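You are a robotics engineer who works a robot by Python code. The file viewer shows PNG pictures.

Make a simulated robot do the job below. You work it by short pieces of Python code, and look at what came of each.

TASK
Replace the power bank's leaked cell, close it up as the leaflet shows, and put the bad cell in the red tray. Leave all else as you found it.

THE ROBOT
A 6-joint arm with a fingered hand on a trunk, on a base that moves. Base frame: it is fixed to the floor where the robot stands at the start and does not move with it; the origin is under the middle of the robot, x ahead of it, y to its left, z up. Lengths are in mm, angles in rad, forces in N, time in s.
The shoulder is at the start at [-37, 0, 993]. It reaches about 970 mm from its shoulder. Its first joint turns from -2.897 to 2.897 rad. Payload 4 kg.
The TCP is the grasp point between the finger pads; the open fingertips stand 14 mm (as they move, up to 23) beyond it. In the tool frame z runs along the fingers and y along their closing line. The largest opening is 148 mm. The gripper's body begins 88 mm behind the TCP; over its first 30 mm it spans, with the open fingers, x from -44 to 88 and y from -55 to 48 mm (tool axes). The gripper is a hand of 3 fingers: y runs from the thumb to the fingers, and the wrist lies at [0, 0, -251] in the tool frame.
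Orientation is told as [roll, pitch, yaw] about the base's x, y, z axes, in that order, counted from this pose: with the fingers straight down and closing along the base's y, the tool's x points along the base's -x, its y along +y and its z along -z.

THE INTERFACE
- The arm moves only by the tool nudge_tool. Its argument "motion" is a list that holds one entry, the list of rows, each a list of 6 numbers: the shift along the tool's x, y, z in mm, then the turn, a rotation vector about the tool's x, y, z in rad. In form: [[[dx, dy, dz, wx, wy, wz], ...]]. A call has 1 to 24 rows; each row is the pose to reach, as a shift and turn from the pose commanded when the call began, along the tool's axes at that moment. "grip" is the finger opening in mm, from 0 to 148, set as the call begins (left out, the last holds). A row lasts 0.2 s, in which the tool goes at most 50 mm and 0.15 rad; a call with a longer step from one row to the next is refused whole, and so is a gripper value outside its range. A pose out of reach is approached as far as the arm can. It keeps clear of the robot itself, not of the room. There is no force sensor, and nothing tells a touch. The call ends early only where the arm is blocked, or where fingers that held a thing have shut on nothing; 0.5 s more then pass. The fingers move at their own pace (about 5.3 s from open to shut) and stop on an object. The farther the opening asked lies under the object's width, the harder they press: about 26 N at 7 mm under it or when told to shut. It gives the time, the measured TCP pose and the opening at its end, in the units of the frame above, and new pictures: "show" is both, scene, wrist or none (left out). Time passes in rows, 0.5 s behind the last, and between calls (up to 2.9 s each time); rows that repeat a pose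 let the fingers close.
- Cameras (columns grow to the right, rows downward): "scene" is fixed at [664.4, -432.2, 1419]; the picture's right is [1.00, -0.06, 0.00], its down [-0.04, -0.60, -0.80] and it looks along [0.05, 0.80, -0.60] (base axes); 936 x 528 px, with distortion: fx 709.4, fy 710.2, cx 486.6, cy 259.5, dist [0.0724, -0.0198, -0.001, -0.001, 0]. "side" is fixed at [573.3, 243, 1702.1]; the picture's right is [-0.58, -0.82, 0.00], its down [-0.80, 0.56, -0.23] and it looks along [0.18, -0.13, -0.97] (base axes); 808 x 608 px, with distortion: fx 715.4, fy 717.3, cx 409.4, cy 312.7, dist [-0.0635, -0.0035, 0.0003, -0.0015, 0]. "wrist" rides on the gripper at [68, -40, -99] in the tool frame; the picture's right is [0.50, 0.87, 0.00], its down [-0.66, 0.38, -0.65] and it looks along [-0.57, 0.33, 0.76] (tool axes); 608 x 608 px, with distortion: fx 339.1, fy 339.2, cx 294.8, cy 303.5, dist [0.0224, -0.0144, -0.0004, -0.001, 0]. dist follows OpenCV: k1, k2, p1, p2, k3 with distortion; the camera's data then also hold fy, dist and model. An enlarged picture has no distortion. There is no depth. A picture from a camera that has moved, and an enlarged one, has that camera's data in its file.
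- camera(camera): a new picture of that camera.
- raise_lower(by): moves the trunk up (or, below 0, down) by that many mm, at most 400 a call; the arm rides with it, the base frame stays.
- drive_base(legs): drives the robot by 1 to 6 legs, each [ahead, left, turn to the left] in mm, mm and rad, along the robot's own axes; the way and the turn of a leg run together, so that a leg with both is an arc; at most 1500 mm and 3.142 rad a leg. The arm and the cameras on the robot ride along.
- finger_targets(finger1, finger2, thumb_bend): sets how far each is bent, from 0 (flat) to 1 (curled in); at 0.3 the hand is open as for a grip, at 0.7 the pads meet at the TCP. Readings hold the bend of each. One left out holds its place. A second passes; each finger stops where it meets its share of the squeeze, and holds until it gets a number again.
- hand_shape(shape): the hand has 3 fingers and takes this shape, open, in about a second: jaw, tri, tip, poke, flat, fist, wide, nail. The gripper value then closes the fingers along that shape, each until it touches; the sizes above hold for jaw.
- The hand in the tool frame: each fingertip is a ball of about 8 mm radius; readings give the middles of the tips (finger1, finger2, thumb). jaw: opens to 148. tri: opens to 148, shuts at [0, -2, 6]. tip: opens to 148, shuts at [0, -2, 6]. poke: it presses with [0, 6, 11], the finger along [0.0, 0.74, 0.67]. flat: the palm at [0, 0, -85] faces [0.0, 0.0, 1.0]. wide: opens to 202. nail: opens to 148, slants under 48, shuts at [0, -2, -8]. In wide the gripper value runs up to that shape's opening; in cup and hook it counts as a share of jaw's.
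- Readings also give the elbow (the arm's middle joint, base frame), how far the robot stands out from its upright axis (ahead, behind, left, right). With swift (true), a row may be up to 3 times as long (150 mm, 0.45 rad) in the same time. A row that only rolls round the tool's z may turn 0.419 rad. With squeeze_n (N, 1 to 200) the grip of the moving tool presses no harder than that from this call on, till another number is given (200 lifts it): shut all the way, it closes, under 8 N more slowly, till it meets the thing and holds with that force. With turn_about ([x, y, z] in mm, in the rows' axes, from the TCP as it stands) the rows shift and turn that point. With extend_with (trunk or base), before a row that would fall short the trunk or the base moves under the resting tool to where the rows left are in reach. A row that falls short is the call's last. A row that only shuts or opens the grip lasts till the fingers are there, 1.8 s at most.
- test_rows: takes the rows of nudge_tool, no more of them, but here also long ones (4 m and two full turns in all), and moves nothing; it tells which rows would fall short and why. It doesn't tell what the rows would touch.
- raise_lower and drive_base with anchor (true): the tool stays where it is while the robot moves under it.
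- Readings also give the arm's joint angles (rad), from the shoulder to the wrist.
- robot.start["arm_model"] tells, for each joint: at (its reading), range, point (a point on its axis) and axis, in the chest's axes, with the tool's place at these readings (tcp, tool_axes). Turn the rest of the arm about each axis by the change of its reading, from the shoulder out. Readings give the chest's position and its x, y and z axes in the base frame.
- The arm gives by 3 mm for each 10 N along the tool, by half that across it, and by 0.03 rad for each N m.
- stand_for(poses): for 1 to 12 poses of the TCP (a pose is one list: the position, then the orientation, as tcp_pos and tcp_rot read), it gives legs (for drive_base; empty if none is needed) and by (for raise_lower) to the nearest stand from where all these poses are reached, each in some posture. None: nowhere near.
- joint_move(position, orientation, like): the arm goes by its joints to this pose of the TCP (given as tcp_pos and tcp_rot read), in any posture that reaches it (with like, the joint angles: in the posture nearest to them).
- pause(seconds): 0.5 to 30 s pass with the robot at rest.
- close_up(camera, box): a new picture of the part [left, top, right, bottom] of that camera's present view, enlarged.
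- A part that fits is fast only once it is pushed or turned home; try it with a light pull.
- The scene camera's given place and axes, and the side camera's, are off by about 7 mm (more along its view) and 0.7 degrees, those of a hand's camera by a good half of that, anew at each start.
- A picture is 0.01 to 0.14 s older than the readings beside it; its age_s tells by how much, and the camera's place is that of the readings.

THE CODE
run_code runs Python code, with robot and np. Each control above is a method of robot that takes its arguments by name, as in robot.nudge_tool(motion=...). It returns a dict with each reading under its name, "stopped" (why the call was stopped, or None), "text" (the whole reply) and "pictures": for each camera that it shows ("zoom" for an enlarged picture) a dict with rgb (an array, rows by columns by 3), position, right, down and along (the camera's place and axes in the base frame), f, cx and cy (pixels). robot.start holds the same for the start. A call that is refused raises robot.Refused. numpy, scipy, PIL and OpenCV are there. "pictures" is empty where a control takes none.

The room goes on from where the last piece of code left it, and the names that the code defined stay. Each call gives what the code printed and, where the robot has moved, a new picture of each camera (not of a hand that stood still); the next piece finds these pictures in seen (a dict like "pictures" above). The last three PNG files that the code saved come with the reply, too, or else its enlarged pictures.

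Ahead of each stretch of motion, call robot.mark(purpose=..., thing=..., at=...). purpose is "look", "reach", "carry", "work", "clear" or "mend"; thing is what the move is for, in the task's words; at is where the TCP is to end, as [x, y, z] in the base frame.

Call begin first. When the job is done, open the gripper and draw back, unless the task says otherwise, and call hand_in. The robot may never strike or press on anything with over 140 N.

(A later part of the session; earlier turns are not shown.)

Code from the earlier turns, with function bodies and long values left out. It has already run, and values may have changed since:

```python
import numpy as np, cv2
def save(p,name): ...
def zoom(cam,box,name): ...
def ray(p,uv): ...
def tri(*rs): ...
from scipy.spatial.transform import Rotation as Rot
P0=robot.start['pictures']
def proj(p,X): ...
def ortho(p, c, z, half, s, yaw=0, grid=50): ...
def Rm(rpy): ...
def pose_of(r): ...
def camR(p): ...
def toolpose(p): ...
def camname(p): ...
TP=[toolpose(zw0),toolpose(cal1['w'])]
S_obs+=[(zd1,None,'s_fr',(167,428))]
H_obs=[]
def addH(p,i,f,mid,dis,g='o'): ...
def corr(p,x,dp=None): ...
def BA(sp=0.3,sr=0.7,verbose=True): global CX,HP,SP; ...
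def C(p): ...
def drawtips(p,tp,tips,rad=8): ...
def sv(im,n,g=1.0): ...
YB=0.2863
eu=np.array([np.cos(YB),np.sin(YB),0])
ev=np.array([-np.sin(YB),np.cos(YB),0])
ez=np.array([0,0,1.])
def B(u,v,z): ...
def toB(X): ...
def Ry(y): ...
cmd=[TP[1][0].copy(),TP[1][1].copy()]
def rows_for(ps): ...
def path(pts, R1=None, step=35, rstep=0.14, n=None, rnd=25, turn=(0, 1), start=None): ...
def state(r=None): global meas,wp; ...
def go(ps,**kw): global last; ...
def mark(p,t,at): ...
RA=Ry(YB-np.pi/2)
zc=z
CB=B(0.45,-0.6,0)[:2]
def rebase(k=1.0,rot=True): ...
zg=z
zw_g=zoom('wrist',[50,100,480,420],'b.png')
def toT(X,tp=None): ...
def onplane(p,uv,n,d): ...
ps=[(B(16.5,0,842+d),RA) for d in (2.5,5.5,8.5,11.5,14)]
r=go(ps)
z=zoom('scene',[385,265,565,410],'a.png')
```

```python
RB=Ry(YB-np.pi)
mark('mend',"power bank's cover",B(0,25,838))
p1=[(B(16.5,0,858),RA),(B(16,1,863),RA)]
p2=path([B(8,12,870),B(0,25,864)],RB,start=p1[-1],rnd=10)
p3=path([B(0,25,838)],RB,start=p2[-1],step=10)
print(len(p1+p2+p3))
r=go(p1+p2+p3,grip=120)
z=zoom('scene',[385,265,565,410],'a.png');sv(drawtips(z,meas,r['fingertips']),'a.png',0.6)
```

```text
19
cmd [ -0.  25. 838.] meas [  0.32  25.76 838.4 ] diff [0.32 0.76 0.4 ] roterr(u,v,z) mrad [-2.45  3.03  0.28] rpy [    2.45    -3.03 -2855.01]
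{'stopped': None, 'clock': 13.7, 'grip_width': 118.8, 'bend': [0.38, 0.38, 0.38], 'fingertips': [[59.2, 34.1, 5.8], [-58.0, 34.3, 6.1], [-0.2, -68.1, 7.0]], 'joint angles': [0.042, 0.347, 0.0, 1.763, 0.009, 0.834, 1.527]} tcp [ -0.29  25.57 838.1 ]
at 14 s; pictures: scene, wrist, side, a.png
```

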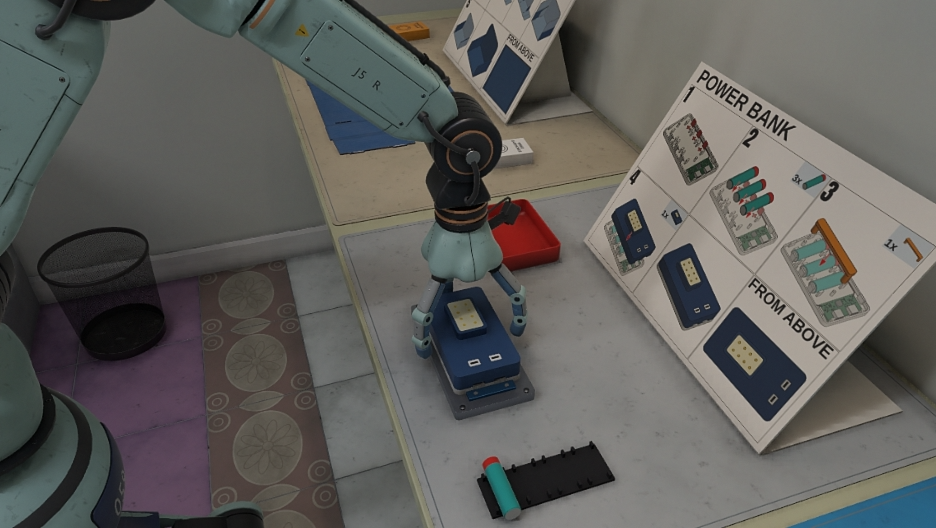

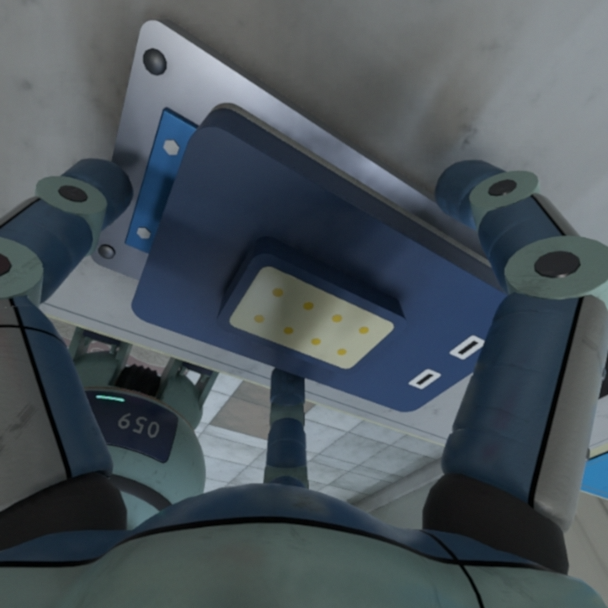

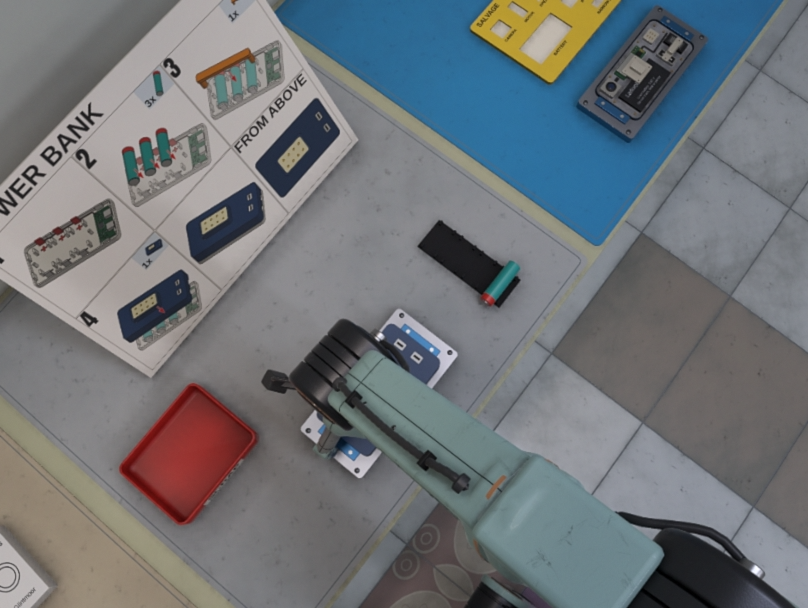

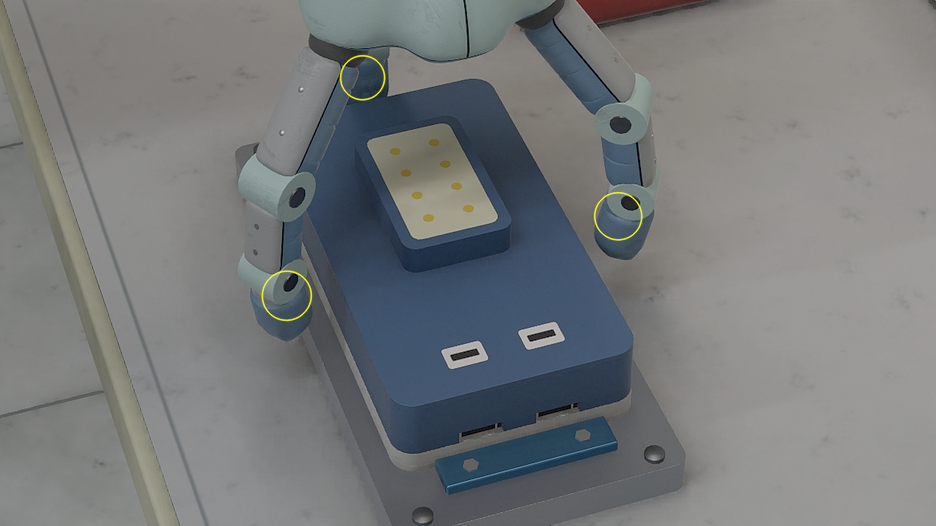

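```python
cal3={'s':z,'w':wp}
TP.append(toolpose(wp))
for k,uv in dict(s_fr=(154.5,61),s_fl=(106.5,251),hexFR=(171.5,147.5),usbR=(467,347),usbL=(425,379),d4R=(277,292.5),d4L=(259.5,318.5),d1R=(363.5,330),d1L=(341.5,352)).items(): S_obs.append((wp,3,k,uv))
addH(z,3,0,(621,125),(629,203),'p');addH(z,3,1,(298,197),(291,282),'p');addH(wp,3,0,(556.5,264),(503,187.5),'p');addH(wp,3,2,None,(72,193),'p')
r=go([(B(0,25,838),RB)],grip=0)
z=zoom('scene',[385,265,565,410],'a.png');sv(drawtips(z,meas,r['fingertips']),'a.png',0.6)
```

```text
cmd [ -0.  25. 838.] meas [  0.08  25.5  838.3 ] diff [0.08 0.5  0.3 ] roterr(u,v,z) mrad [-2.88  2.69  0.14] rpy [    2.88    -2.69 -2855.15]
{'stopped': None, 'clock': 15.6, 'grip_width': 88.5, 'bend': [0.46, 0.46, 0.46], 'fingertips': [[45.9, 25.2, 6.2], [-46.0, 24.6, 5.9], [0.0, -52.7, 6.5]], 'joint angles': [0.042, 0.347, 0.0, 1.763, 0.009, 0.833, 1.527]} tcp [ -0.54  25.44 838.  ]
at 16 s; pictures: scene, wrist, side, a.png
```

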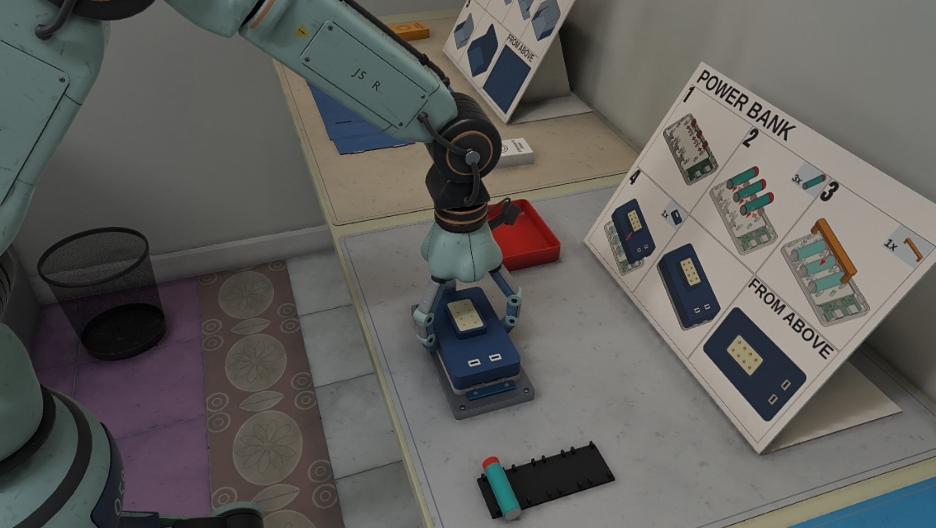

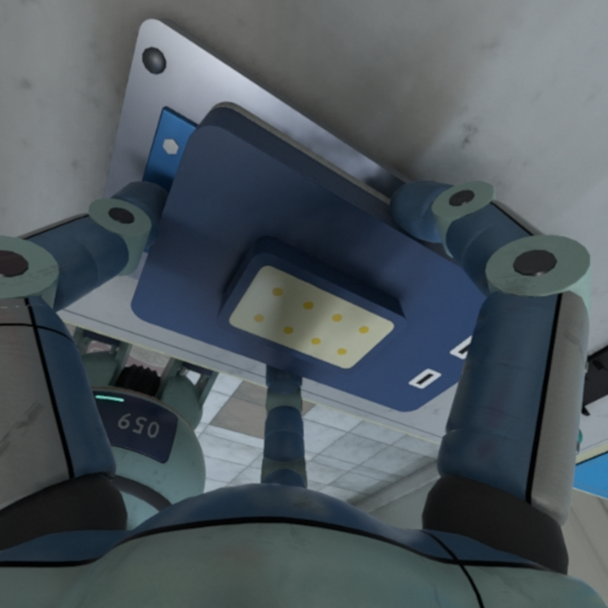

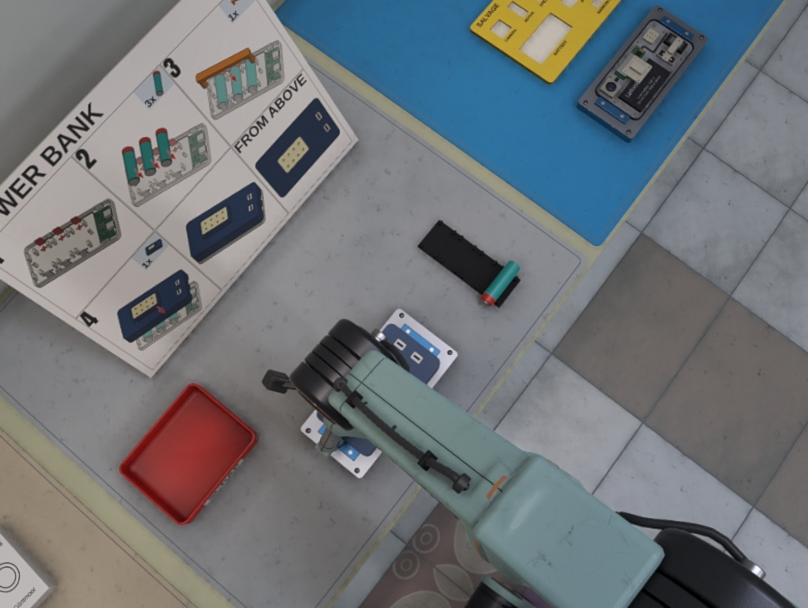

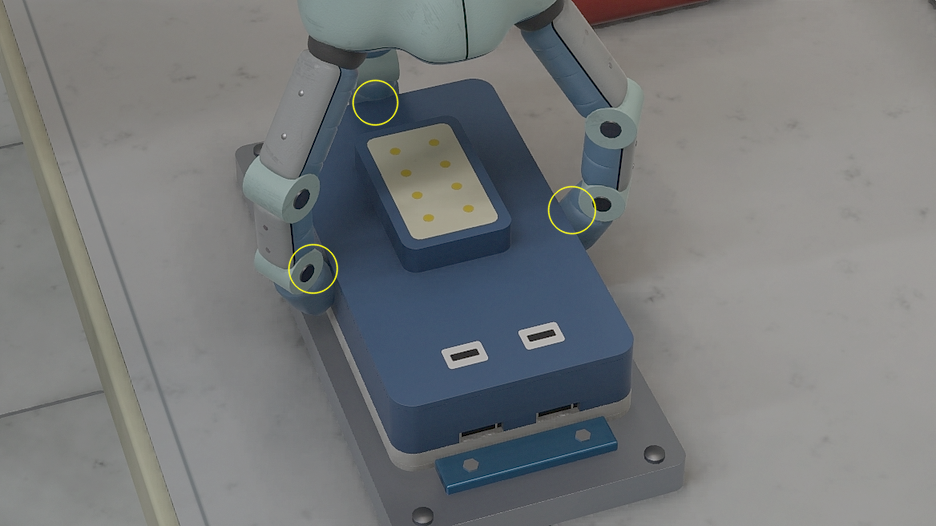

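```python
cov_grip=dict(meas=(meas[0].copy(),meas[1].copy()),wp=wp,zw=zoom('wrist',[200,230,480,420],'x.png'))
mark('work',"power bank's cover",B(0,25,847))
r=go([(B(0,25,838+d),RB) for d in (2,4,6,7.5,9)])
z=zoom('scene',[385,265,565,410],'x.png');sv(z['rgb'],'x.png',0.6)
```

```text
cmd [ -0.  25. 847.] meas [  0.18  24.58 846.59] diff [ 0.18 -0.42 -0.41] roterr(u,v,z) mrad [-1.96  1.57  1.46] rpy [    1.96    -1.57 -2853.83]
{'stopped': None, 'clock': 17.0, 'grip_width': 88.5, 'bend': [0.46, 0.46, 0.46], 'fingertips': [[45.9, 25.2, 6.2], [-46.0, 24.6, 5.9], [0.0, -52.7, 6.5]], 'joint angles': [0.042, 0.332, 0.0, 1.756, 0.009, 0.855, 1.525]} tcp [ -0.64  24.74 847.2 ]
at 17 s; pictures: scene, wrist, side, x.png
```

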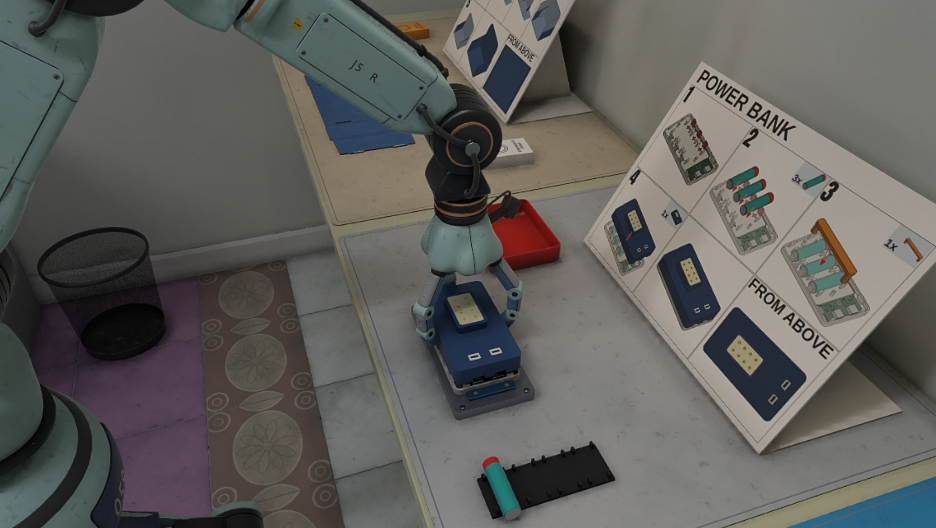

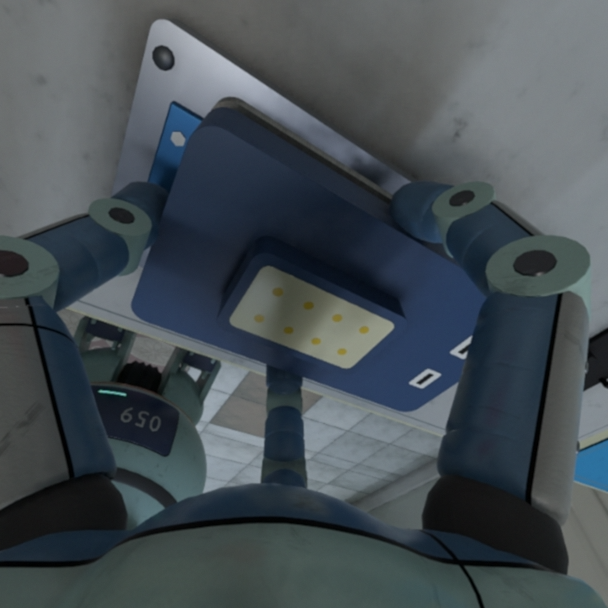

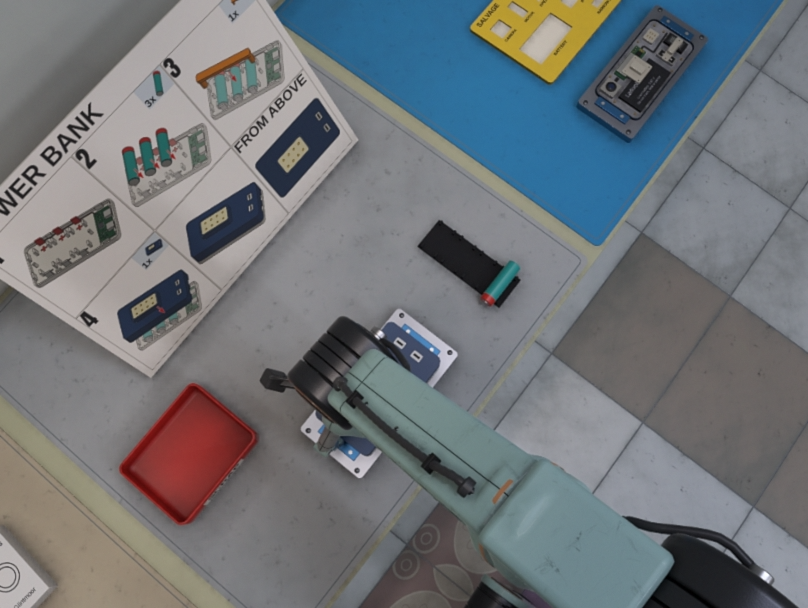

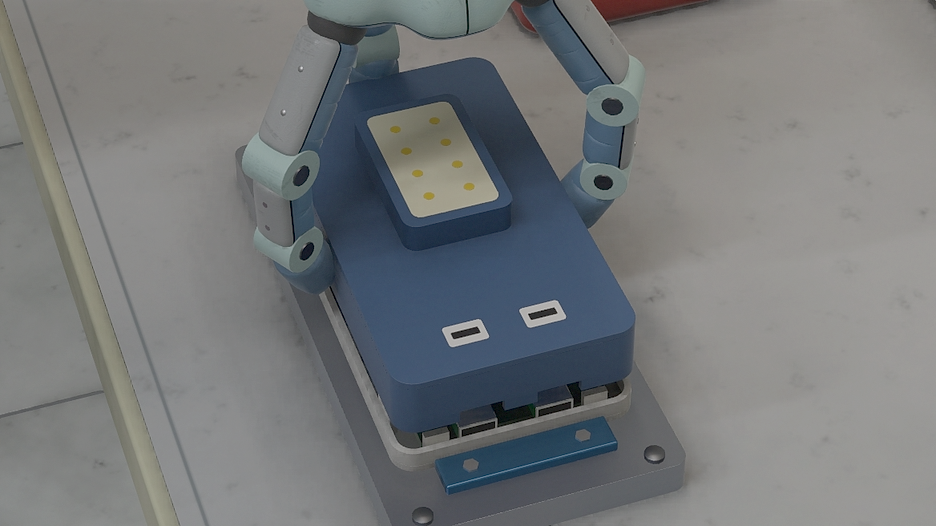

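```python
BA()
for k in SP:print(k,toB(SP[k]))
def bbox(cam,pts,m=3):
    p=C(P0[cam]) if cam!='wrist' else C(wp)
    uv=proj(p,np.array(pts));h,w=p['rgb'].shape[:2]
    return [int(max(0,uv[:,0].min()-m)),int(max(0,uv[:,1].min()-m)),int(min(w,uv[:,0].max()+m)),int(min(h,uv[:,1].max()+m))]
def look(cam,u0,u1,v0,v1,z0,z1=None,name=None,g=0.6):
    b=bbox(cam,[B(u,v,z) for u in(u0,u1) for v in(v0,v1) for z in(z0,z1 or z0)])
    p=robot.close_up(camera=cam,box=b)['pictures']['zoom']
    if name: sv(p['rgb'],name,g)
    return p
def hp(im):
    g=cv2.cvtColor(im,cv2.COLOR_RGB2GRAY).astype(np.float32);return cv2.GaussianBlur(g,(0,0),1.5)-cv2.GaussianBlur(g,(0,0),10)
for (u,v) in [(170,-110),(190,-20)]:
    a=look('scene',u-40,u+40,v-40,v+40,798);b=look('side',u-40,u+40,v-40,v+40,798)
    out=[]
    for zt in np.arange(792,804,0.25):
        A=hp(ortho(C(a),B(u,v,0),zt,(35,35),3,YB,0));Bq=hp(ortho(C(b),B(u,v,0),zt,(35,35),3,YB,0));out.append((np.corrcoef(A.ravel(),Bq.ravel())[0,1],zt))
    print(u,v,max(out))
# seam and fixture heights from the near end face
dv=B(0,-73.7,0)@ev
for n,uv in dict(top=(450,176),seam=(462,265),basefoot=(280,345)).items(): print(n,toB(onplane(zc,uv,ev,dv)))
```

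```text
cost 228.13362994051766 139
[[ 3.46 -5.45  2.32  4.44  6.52 -6.12]
 [-5.1   1.45  0.83  5.17 -4.6   4.05]
 [ 2.45 -1.43  0.62 -1.67  6.99  1.21]]
[[ 0.03 -0.07 -0.01 -0.31  0.05  0.15]
 [ 0.15 -0.1  -0.07  0.03 -0.01  0.18]
 [-0.58  0.27  0.27  0.14 -0.   -0.45]
 [ 0.38 -0.13 -0.2   0.06 -0.11 -0.04]]
d1L [684.7  212.   848.02] [0.21 0.21 2.8 ]
d1R [698.07 216.   848.12] [0.22 0.22 2.8 ]
d4L [674.48 246.45 847.99] [0.21 0.22 2.8 ]
d4R [687.89 250.44 848.01] [0.22 0.22 2.8 ]
hexFR [685.55 300.81 812.38] [0.25 0.26 2.84]
hexL [694.97 134.98 812.42] [0.24 0.24 2.8 ]
hexR [731.39 145.7  812.44] [0.26 0.25 2.81]
s_fl [626.59 296.08 808.51] [0.29 0.34 2.83]
s_fr [701.45 318.15 807.96] [0.3  0.33 2.89]
s_nl [679.13 117.77 808.36] [0.31 0.29 2.83]
s_nr [753.86 139.67 808.67] [0.38 0.34 2.86]
usbL [694.14 158.68 837.29] [0.22 0.21 2.8 ]
usbR [719.08 166.05 837.32] [0.23 0.22 2.8 ]
{'od': array([78.13, -8.95,  8.19]), 'om': array([ 66.31, -40.9 ,   8.91]), 'pd': array([71.83, -6.98,  6.81]), 'pm': array([ 68.19, -41.87,   8.48])}
('wrist', 3, 'usbL', array([-0.54, -0.19]))
('wrist', 0, (0, 'od'), array([ 0.66, -0.32]))
('wrist', 0, (2, 'od'), array([1.02, 0.27]))
('scene', 2, (2, 'od'), array([ 0.6 , -0.02]))
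('wrist', 3, (0, 'pd'), array([-1.94,  1.07]))
('wrist', 3, (2, 'pd'), array([-1.86, -1.08]))
d1L [ -7.27  -4.17 848.02]
d1R [  6.68  -4.11 848.12]
d4L [ -7.35  31.77 847.99]
d4R [  6.65  31.8  848.01]
hexFR [ 18.62  80.79 812.38]
hexL [-19.17 -80.95 812.42]
hexR [ 18.8  -80.95 812.44]
s_fl [-39.28  92.9  808.51]
s_fr [ 38.77  92.94 807.96]
s_nl [-39.23 -92.99 808.36]
s_nr [ 38.64 -93.08 808.67]
usbL [-13.27 -57.99 837.29]
usbR [ 12.73 -57.96 837.32]
170 -110 (np.float64(0.9188622767984433), np.float64(796.0))
190 -20 (np.float64(0.9286618354828021), np.float64(795.75))
top [ -2.39 -73.7  836.73]
seam [ -0.07 -73.7  815.28]
basefoot [-31.72 -73.7  807.59]
at 17 s; pictures: 065_zoom.png, 066_zoom.png, 067_zoom.png
```

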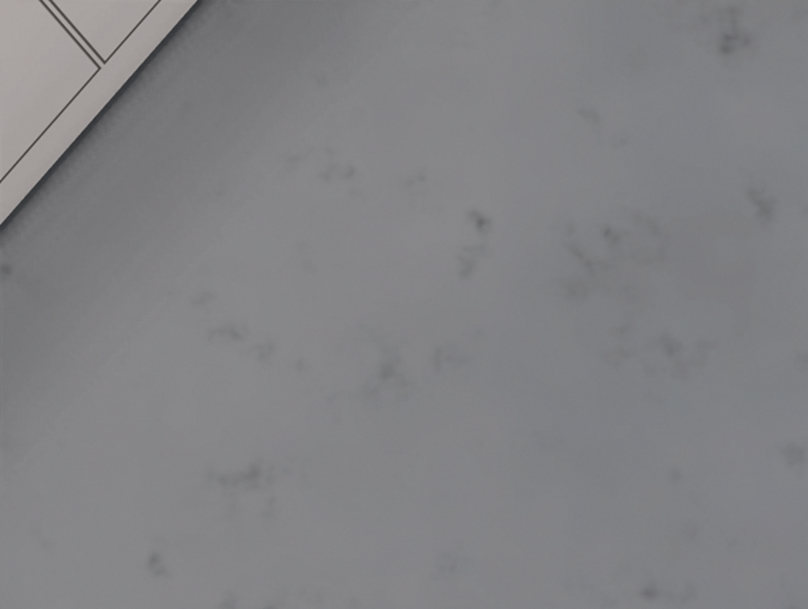

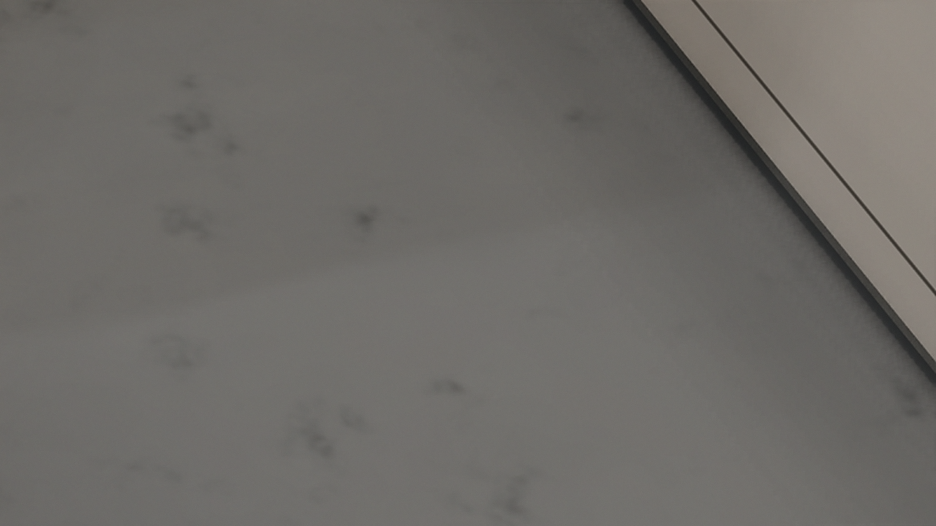

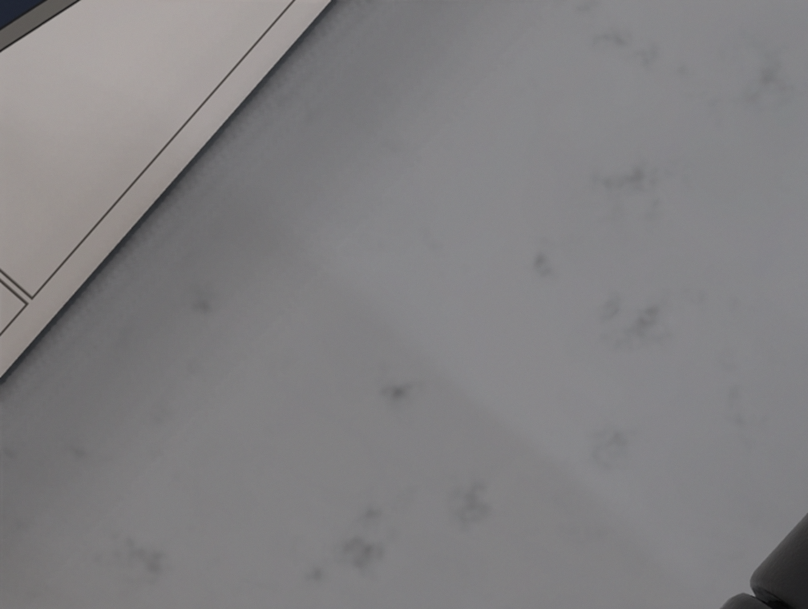

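```python
H_obs[:]=[o for o in H_obs if o[3][0]!='p']
import io,contextlib
with contextlib.redirect_stdout(io.StringIO()) as f: BA()
print(f.getvalue()[:330]);print({k:toB(SP[k]) for k in('usbL','usbR','d4L','d4R')})
ZT=796
mark('carry',"power bank's cover",B(135,25,818.7))
p1=path([B(0,25,882),B(135,25,882),B(135,25,825)],RB,step=32,rnd=18)
p2=[(B(135,25,821),RB),(B(135,25,818.7),RB)]
r=go(p1+p2)
z=look('scene',80,190,-80,90,796,850,'a.png')
zi=look('scene',-45,45,-78,78,807,835,'b.png')
```

```text
cost 89.2249990516955 131
[[ 3.43 -5.24  2.23  4.9   6.7  -5.99]
 [-4.76  0.96  0.56  4.74 -5.13  3.99]
 [ 2.84 -1.36  0.45 -1.93  6.44  0.19]]
[[ 0.14 -0.14  0.   -0.33 -0.03 -0.23]
 [ 0.26 -0.14 -0.06  0.03 -0.26  0.06]
 [-0.59  0.19  0.3   0.03  0.19 -0.4 ]
 [ 0.18  0.06 -0.25  0.19 -0.15 -0.11]]
d1L [684.82 212.08 848.19] [0
{'usbL': array([-13.13, -57.95, 837.47]), 'usbR': array([ 12.88, -57.91, 837.49]), 'd4L': array([ -7.22,  31.82, 848.15]), 'd4R': array([  6.77,  31.86, 848.18])}
cmd [135.   25.  818.7] meas [135.32  24.16 819.92] diff [ 0.32 -0.84  1.22] roterr(u,v,z) mrad [-1.87  2.16 -1.67] rpy [    1.87    -2.15 -2856.97]
{'stopped': None, 'clock': 19.8, 'grip_width': 88.5, 'bend': [0.46, 0.46, 0.46], 'fingertips': [[45.2, 25.1, 6.9], [-46.0, 24.6, 5.9], [0.0, -52.7, 6.5]], 'joint angles': [0.033, 0.709, 0.0, 1.134, 0.007, 1.1, 1.538]} tcp [135.41  25.13 819.2 ]
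at 20 s; pictures: scene, wrist, side, a.png, b.png
```

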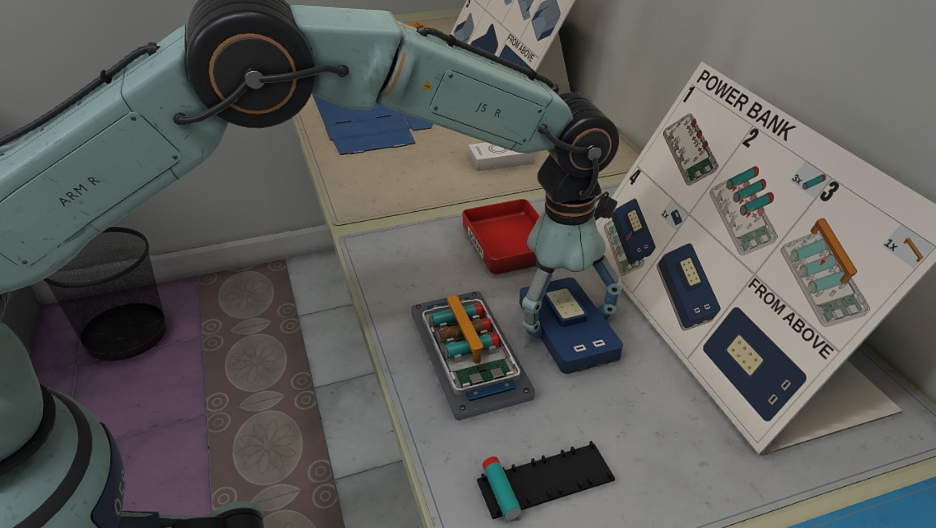

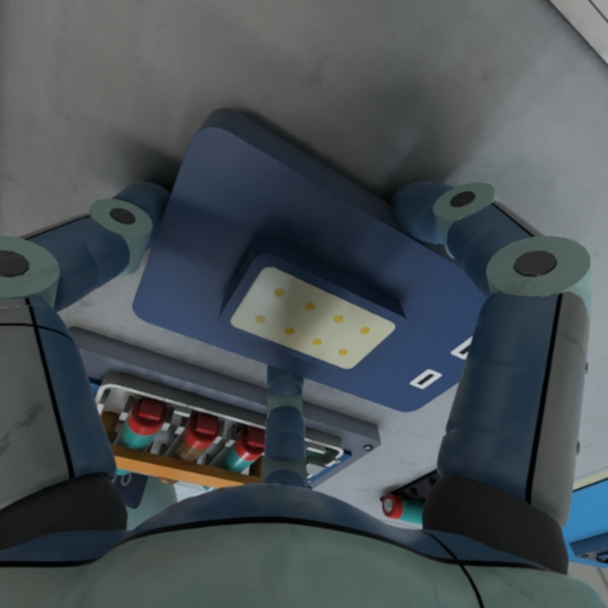

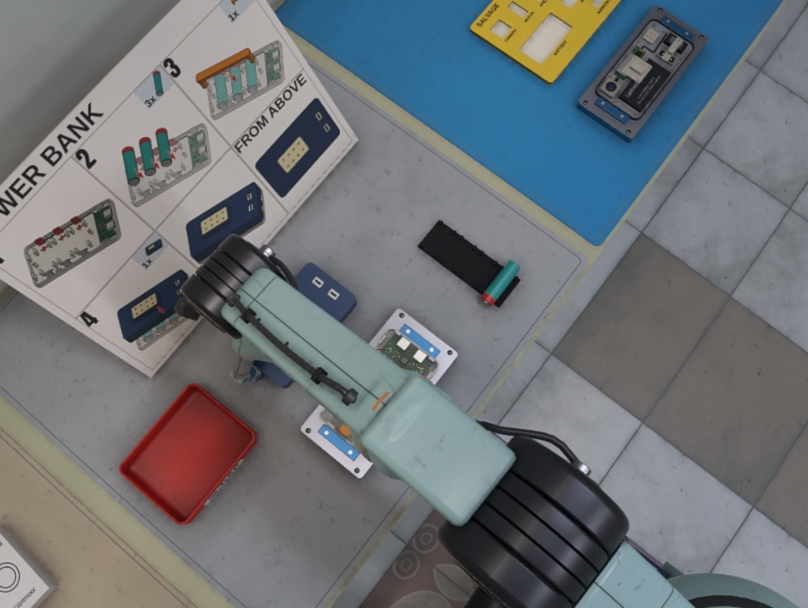

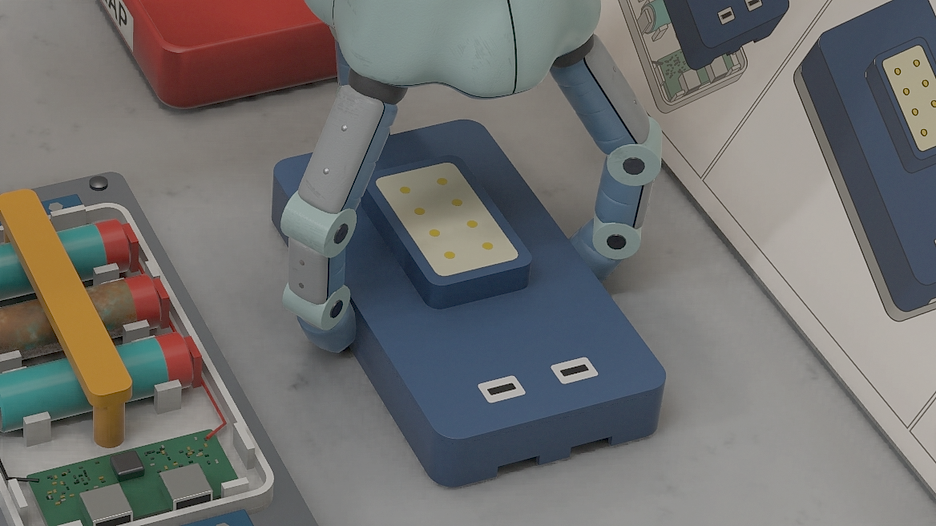

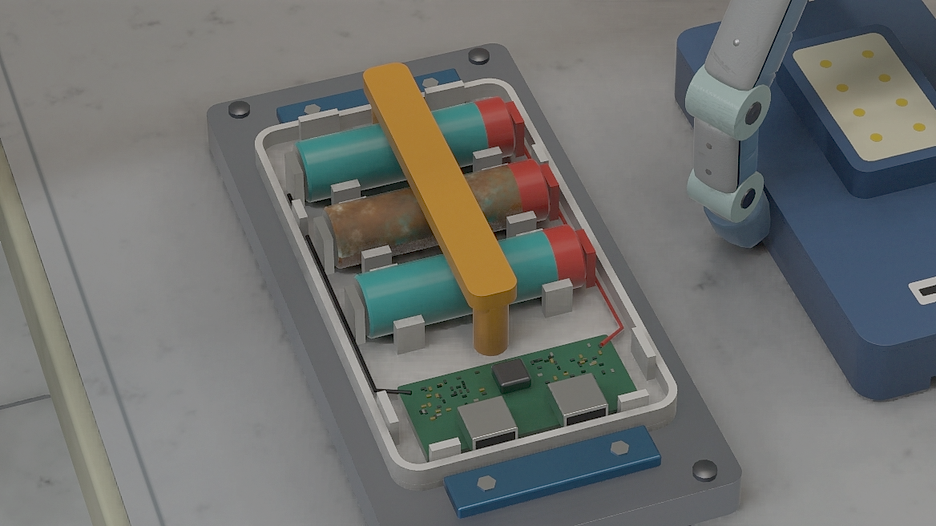

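```python
du=B(0,0,0)@eu
for n,uv in dict(barnear=(494,293.5),barnear_low=(494,307),barfar=(384,65),legfoot=(491,355)).items(): print(n,toB(onplane(zi,uv,eu,du)),toB(onplane(zi,uv,ez,834.5)))
zi2=look('scene',-40,40,-25,45,812,830,'a.png')
zwi=zoom('wrist',[90,360,300,510],'b.png');sv(zwi['rgb'],'b.png',0.6)
sv(ortho(C(zi),CB,834.5,(60,100),5,YB,10),'c.png',0.6)
```

```text
barnear [ -0.   -32.77 832.03] [ -0.85 -35.2  834.5 ]
barnear_low [ -0.   -32.79 826.92] [ -2.6  -40.19 834.5 ]
barfar [ -0.    66.91 835.84] [  0.47  68.46 834.5 ]
legfoot [ -0.   -30.31 806.03] [ -9.42 -57.25 834.5 ]
at 20 s; pictures: a.png, b.png, c.png
```

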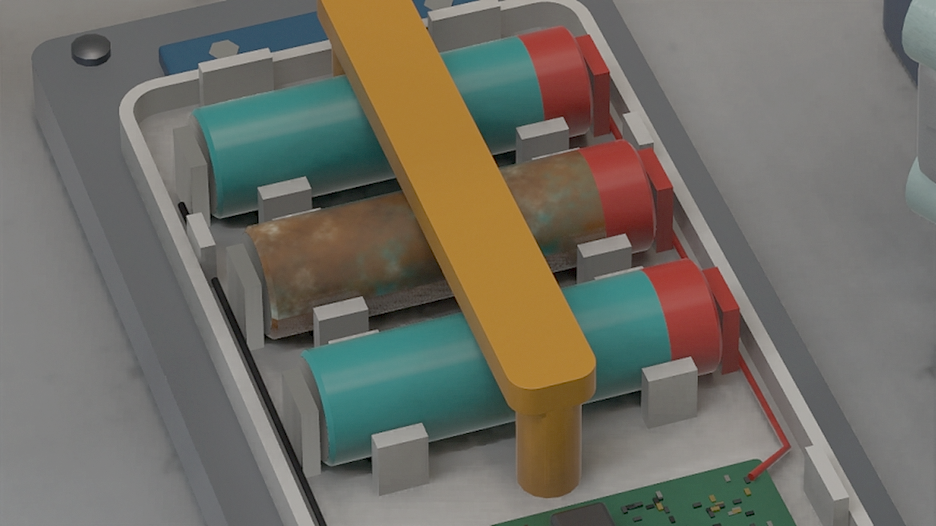

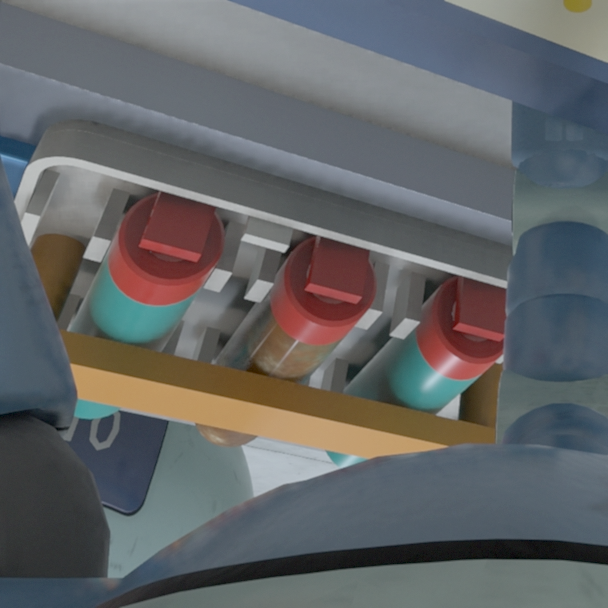

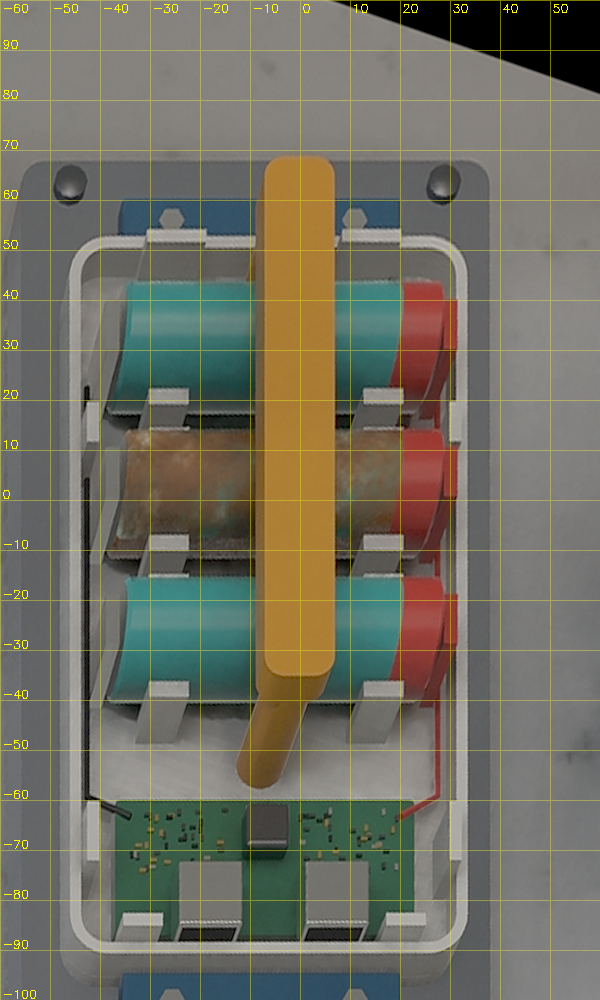

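```python
cov_put=(meas[0].copy(),meas[1].copy())
mark('clear',"power bank's cover",B(135,25,862))
ps=[(B(135,25,819.2),RB),(B(135,25,819.6),RB),(B(135,25,820),RB),(B(135,25,822),RB),(B(135,25,830),RB),(B(135,25,846),RB),(B(130,25,862),RB)]
r=go(ps,grip=112)
RT=Rot.from_rotvec(ev*0.12).as_matrix()@RA
print('tool z',RT[:,2]@eu,'tool y z',RT[2,1])
mark('reach','hold-down bar',B(6,16.7,848))
r=go(path([B(80,22,880),B(20,17,878),B(6,16.7,864)],RT,rnd=30),grip=36)
za=look('scene',-45,50,-35,70,825,870,'a.png')
zb=zoom('wrist',[150,150,450,450],'b.png');sv(zb['rgb'],'b.png',0.6)
```

```text
cmd [130.  25. 862.] meas [129.65  23.96 863.05] diff [-0.35 -1.04  1.05] roterr(u,v,z) mrad [-2.06  1.04 -1.56] rpy [    2.06    -1.04 -2856.85]
{'stopped': None, 'clock': 22.5, 'grip_width': 111.8, 'bend': [0.39, 0.4, 0.41], 'fingertips': [[55.9, 32.0, 5.9], [-55.3, 32.5, 6.5], [0.5, -63.7, 6.2]], 'joint angles': [0.033, 0.644, 0.0, 1.129, 0.005, 1.169, 1.538]} tcp [130.72  24.43 862.5 ]
tool z -0.11971220728891936 tool y z -0.11971220728891936
cmd [  6.   16.7 864. ] meas [  6.99  17.1  864.84] diff [0.99 0.4  0.84] roterr(u,v,z) mrad [-3.12 -1.57 -0.23] rpy [ -118.43    -3.12 -1284.72]
{'stopped': None, 'clock': 25.9, 'grip_width': 35.4, 'bend': [0.61, 0.6, 0.6], 'fingertips': [[22.2, 13.4, 6.1], [-22.4, 12.0, 6.5], [0.3, -26.0, 5.6]], 'joint angles': [0.056, 0.393, 0.0, 1.599, 0.003, 1.068, -0.052]} tcp [  5.43  17.74 863.2 ]
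at 26 s; pictures: scene, wrist, side, a.png, b.png
```

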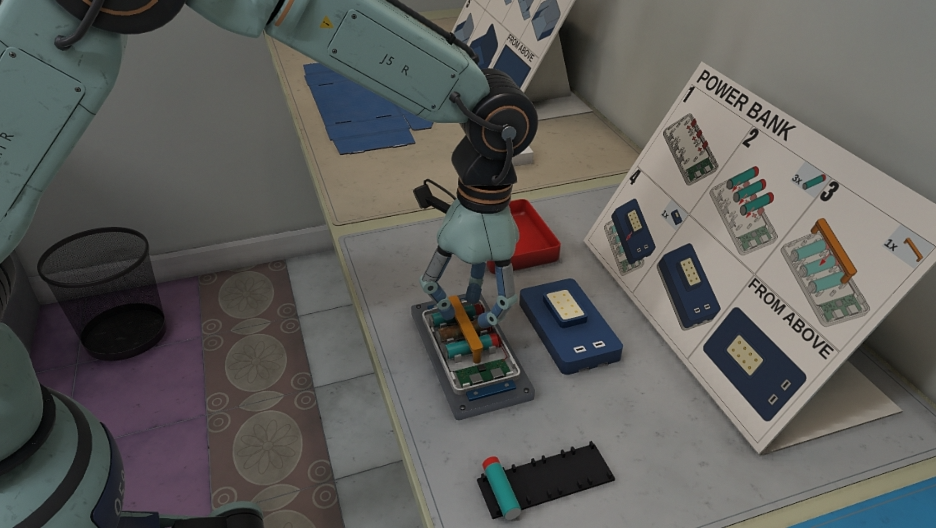

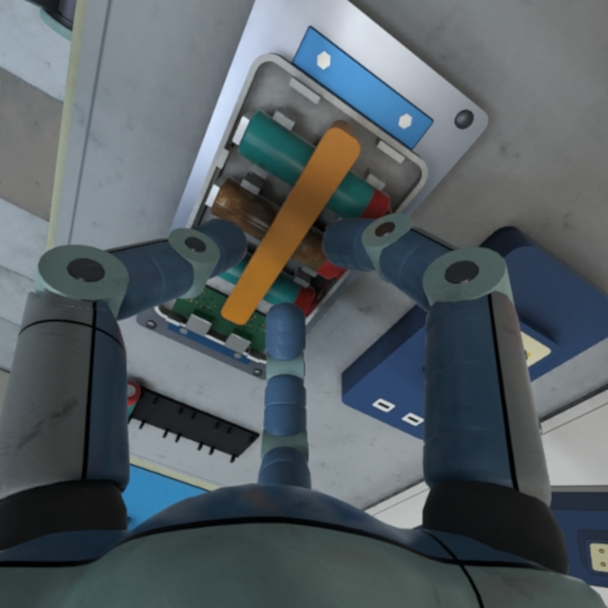

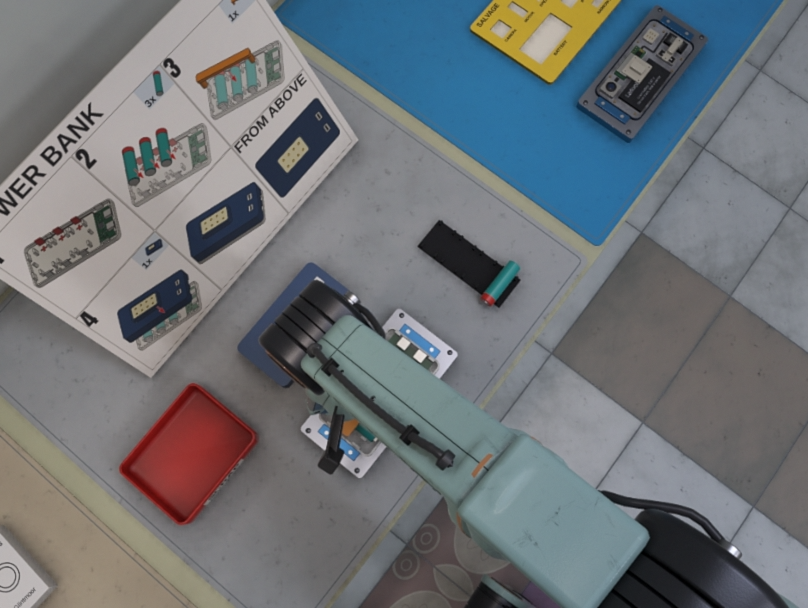

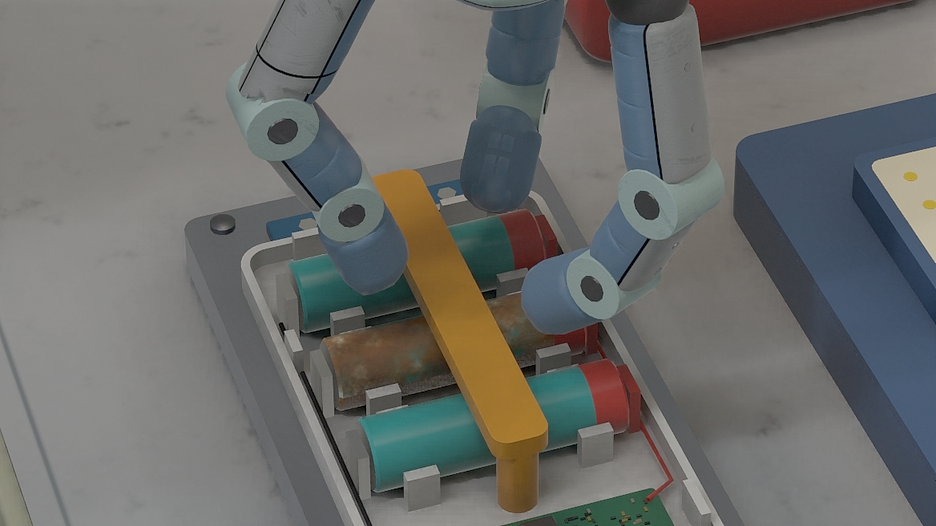

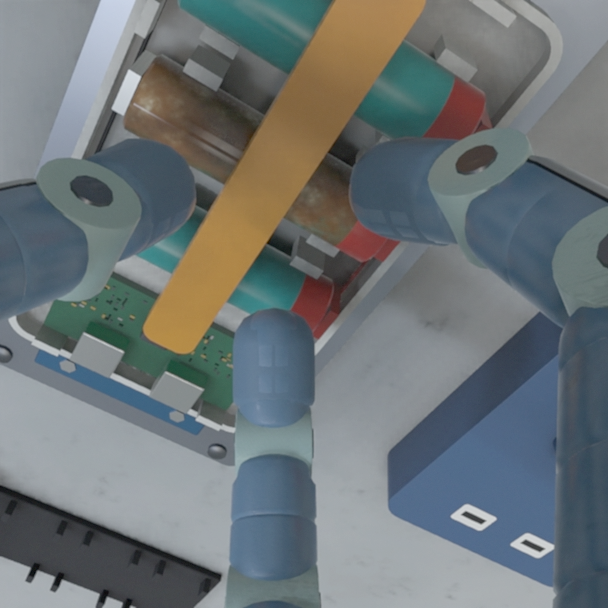

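```python
tips=np.array(r['fingertips'])+[0,0,5.5]
sv(drawtips(za,meas,tips),'a.png',0.6);sv(drawtips(zb,meas,tips),'b.png',0.6)
zb2=zoom('wrist',[195,30,485,335],'c.png');sv(zb2['rgb'],'c.png',0.6)
for n,a,b in [('th',(369,255),(146,189)),('f1',(495,178),(398,191)),('f2',(559,297),(274,348))]:
    X,e=tri(ray(C(za),a),ray(C(zb),b));print(n,toT(X),toB(X),e)
X,e=tri(ray(C(za),(523,440.5)),ray(C(zb),(165,349)));print('bar near',toB(X),e)
X,e=tri(ray(C(za),(396,171)),ray(C(wp),(347,132)));print('bar far',toB(X),e)
```

```text
th [ -0.37 -26.96  13.11] [-21.33  16.71 855.01] [np.float64(0.07004064990732252), np.float64(0.07004064990743808)]
f1 [22.65 13.36 13.12] [ 18.72  39.71 850.16] [np.float64(0.2815809164060807), np.float64(0.2815809164062553)]
f2 [-24.34  13.37  13.38] [ 18.68  -7.28 850.05] [np.float64(0.21669259127806123), np.float64(0.21669259127784182)]
bar near [ -0.07 -36.11 835.13] [np.float64(0.6471549916082682), np.float64(0.6471549916082092)]
bar far [  0.09  68.66 834.36] [np.float64(1.4112726718467856), np.float64(1.4112726718470114)]
at 26 s; pictures: a.png, b.png, c.png
```

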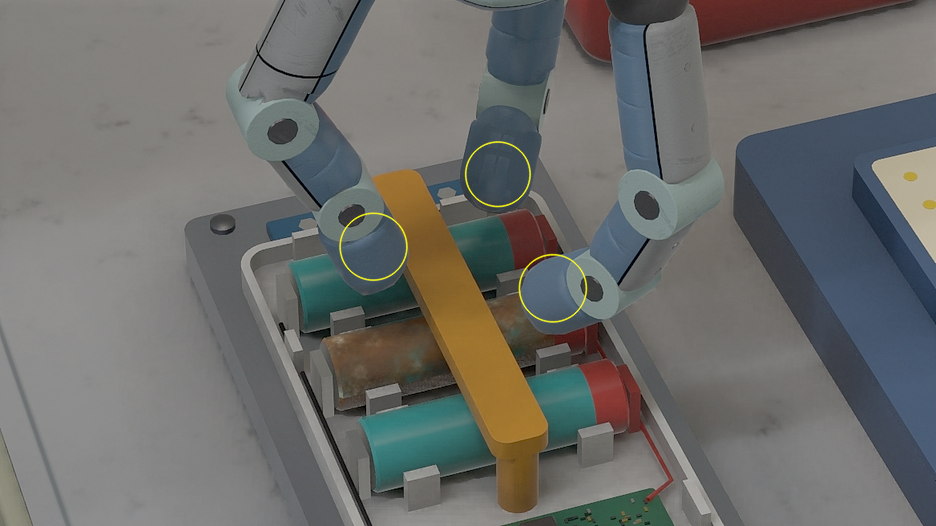

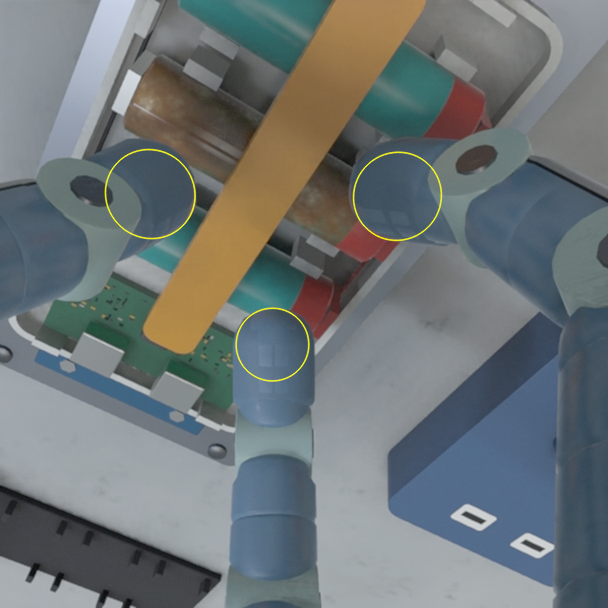

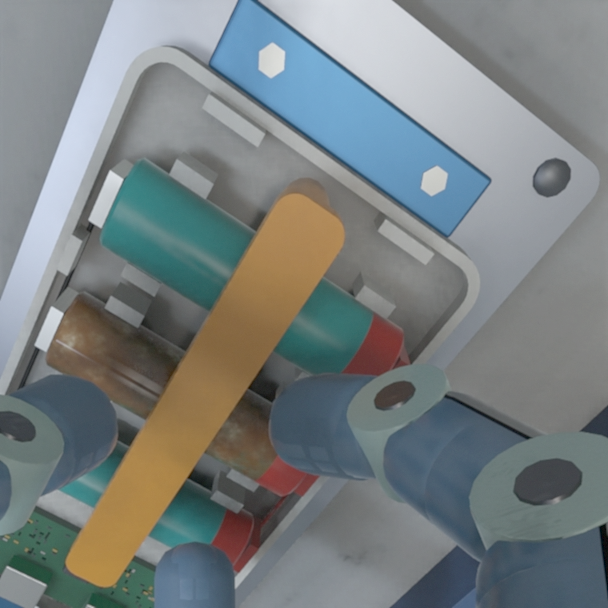

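```python
bar_before=dict(zi=zi,zi2=zi2,zb2=zb2)
mark('reach','hold-down bar',B(6,16.7,847.3))
r=go(path([B(6,16.7,847.3)],RT,step=5),grip=28)
za=look('scene',-45,50,-35,70,825,860,'a.png')
r=go([(cmd[0].copy(),RT)],grip=0)
za2=look('scene',-45,50,-35,70,825,860,'b.png')
zb=zoom('wrist',[170,100,430,360],'c.png');sv(zb['rgb'],'c.png',0.6)
```

```text
cmd [  6.   16.7 847.3] meas [  5.37  17.94 848.63] diff [-0.63  1.24  1.33] roterr(u,v,z) mrad [-3.04 -1.43 -1.52] rpy [ -118.57    -3.04 -1286.02]
{'stopped': None, 'clock': 26.9, 'grip_width': 28.1, 'bend': [0.63, 0.63, 0.62], 'fingertips': [[17.2, 9.2, 5.3], [-18.5, 11.6, 5.0], [-0.1, -20.8, 6.5]], 'joint angles': [0.054, 0.412, 0.0, 1.618, 0.003, 1.03, -0.051]} tcp [  4.02  17.21 848.4 ]
cmd [  6.   16.7 847.3] meas [  6.88  17.   848.8 ] diff [0.88 0.3  1.5 ] roterr(u,v,z) mrad [-1.58 -3.89 -1.33] rpy [ -116.11    -1.58 -1285.83]
{'stopped': None, 'clock': 28.6, 'grip_width': 13.9, 'bend': [0.67, 0.67, 0.64], 'fingertips': [[10.9, 7.1, 6.9], [-11.1, 7.3, 7.6], [-0.6, -17.8, 4.7]], 'joint angles': [0.054, 0.414, 0.0, 1.614, 0.003, 1.03, -0.051]} tcp [  7.22  17.1  847.7 ]
at 29 s; pictures: scene, wrist, side, a.png, b.png, c.png
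```

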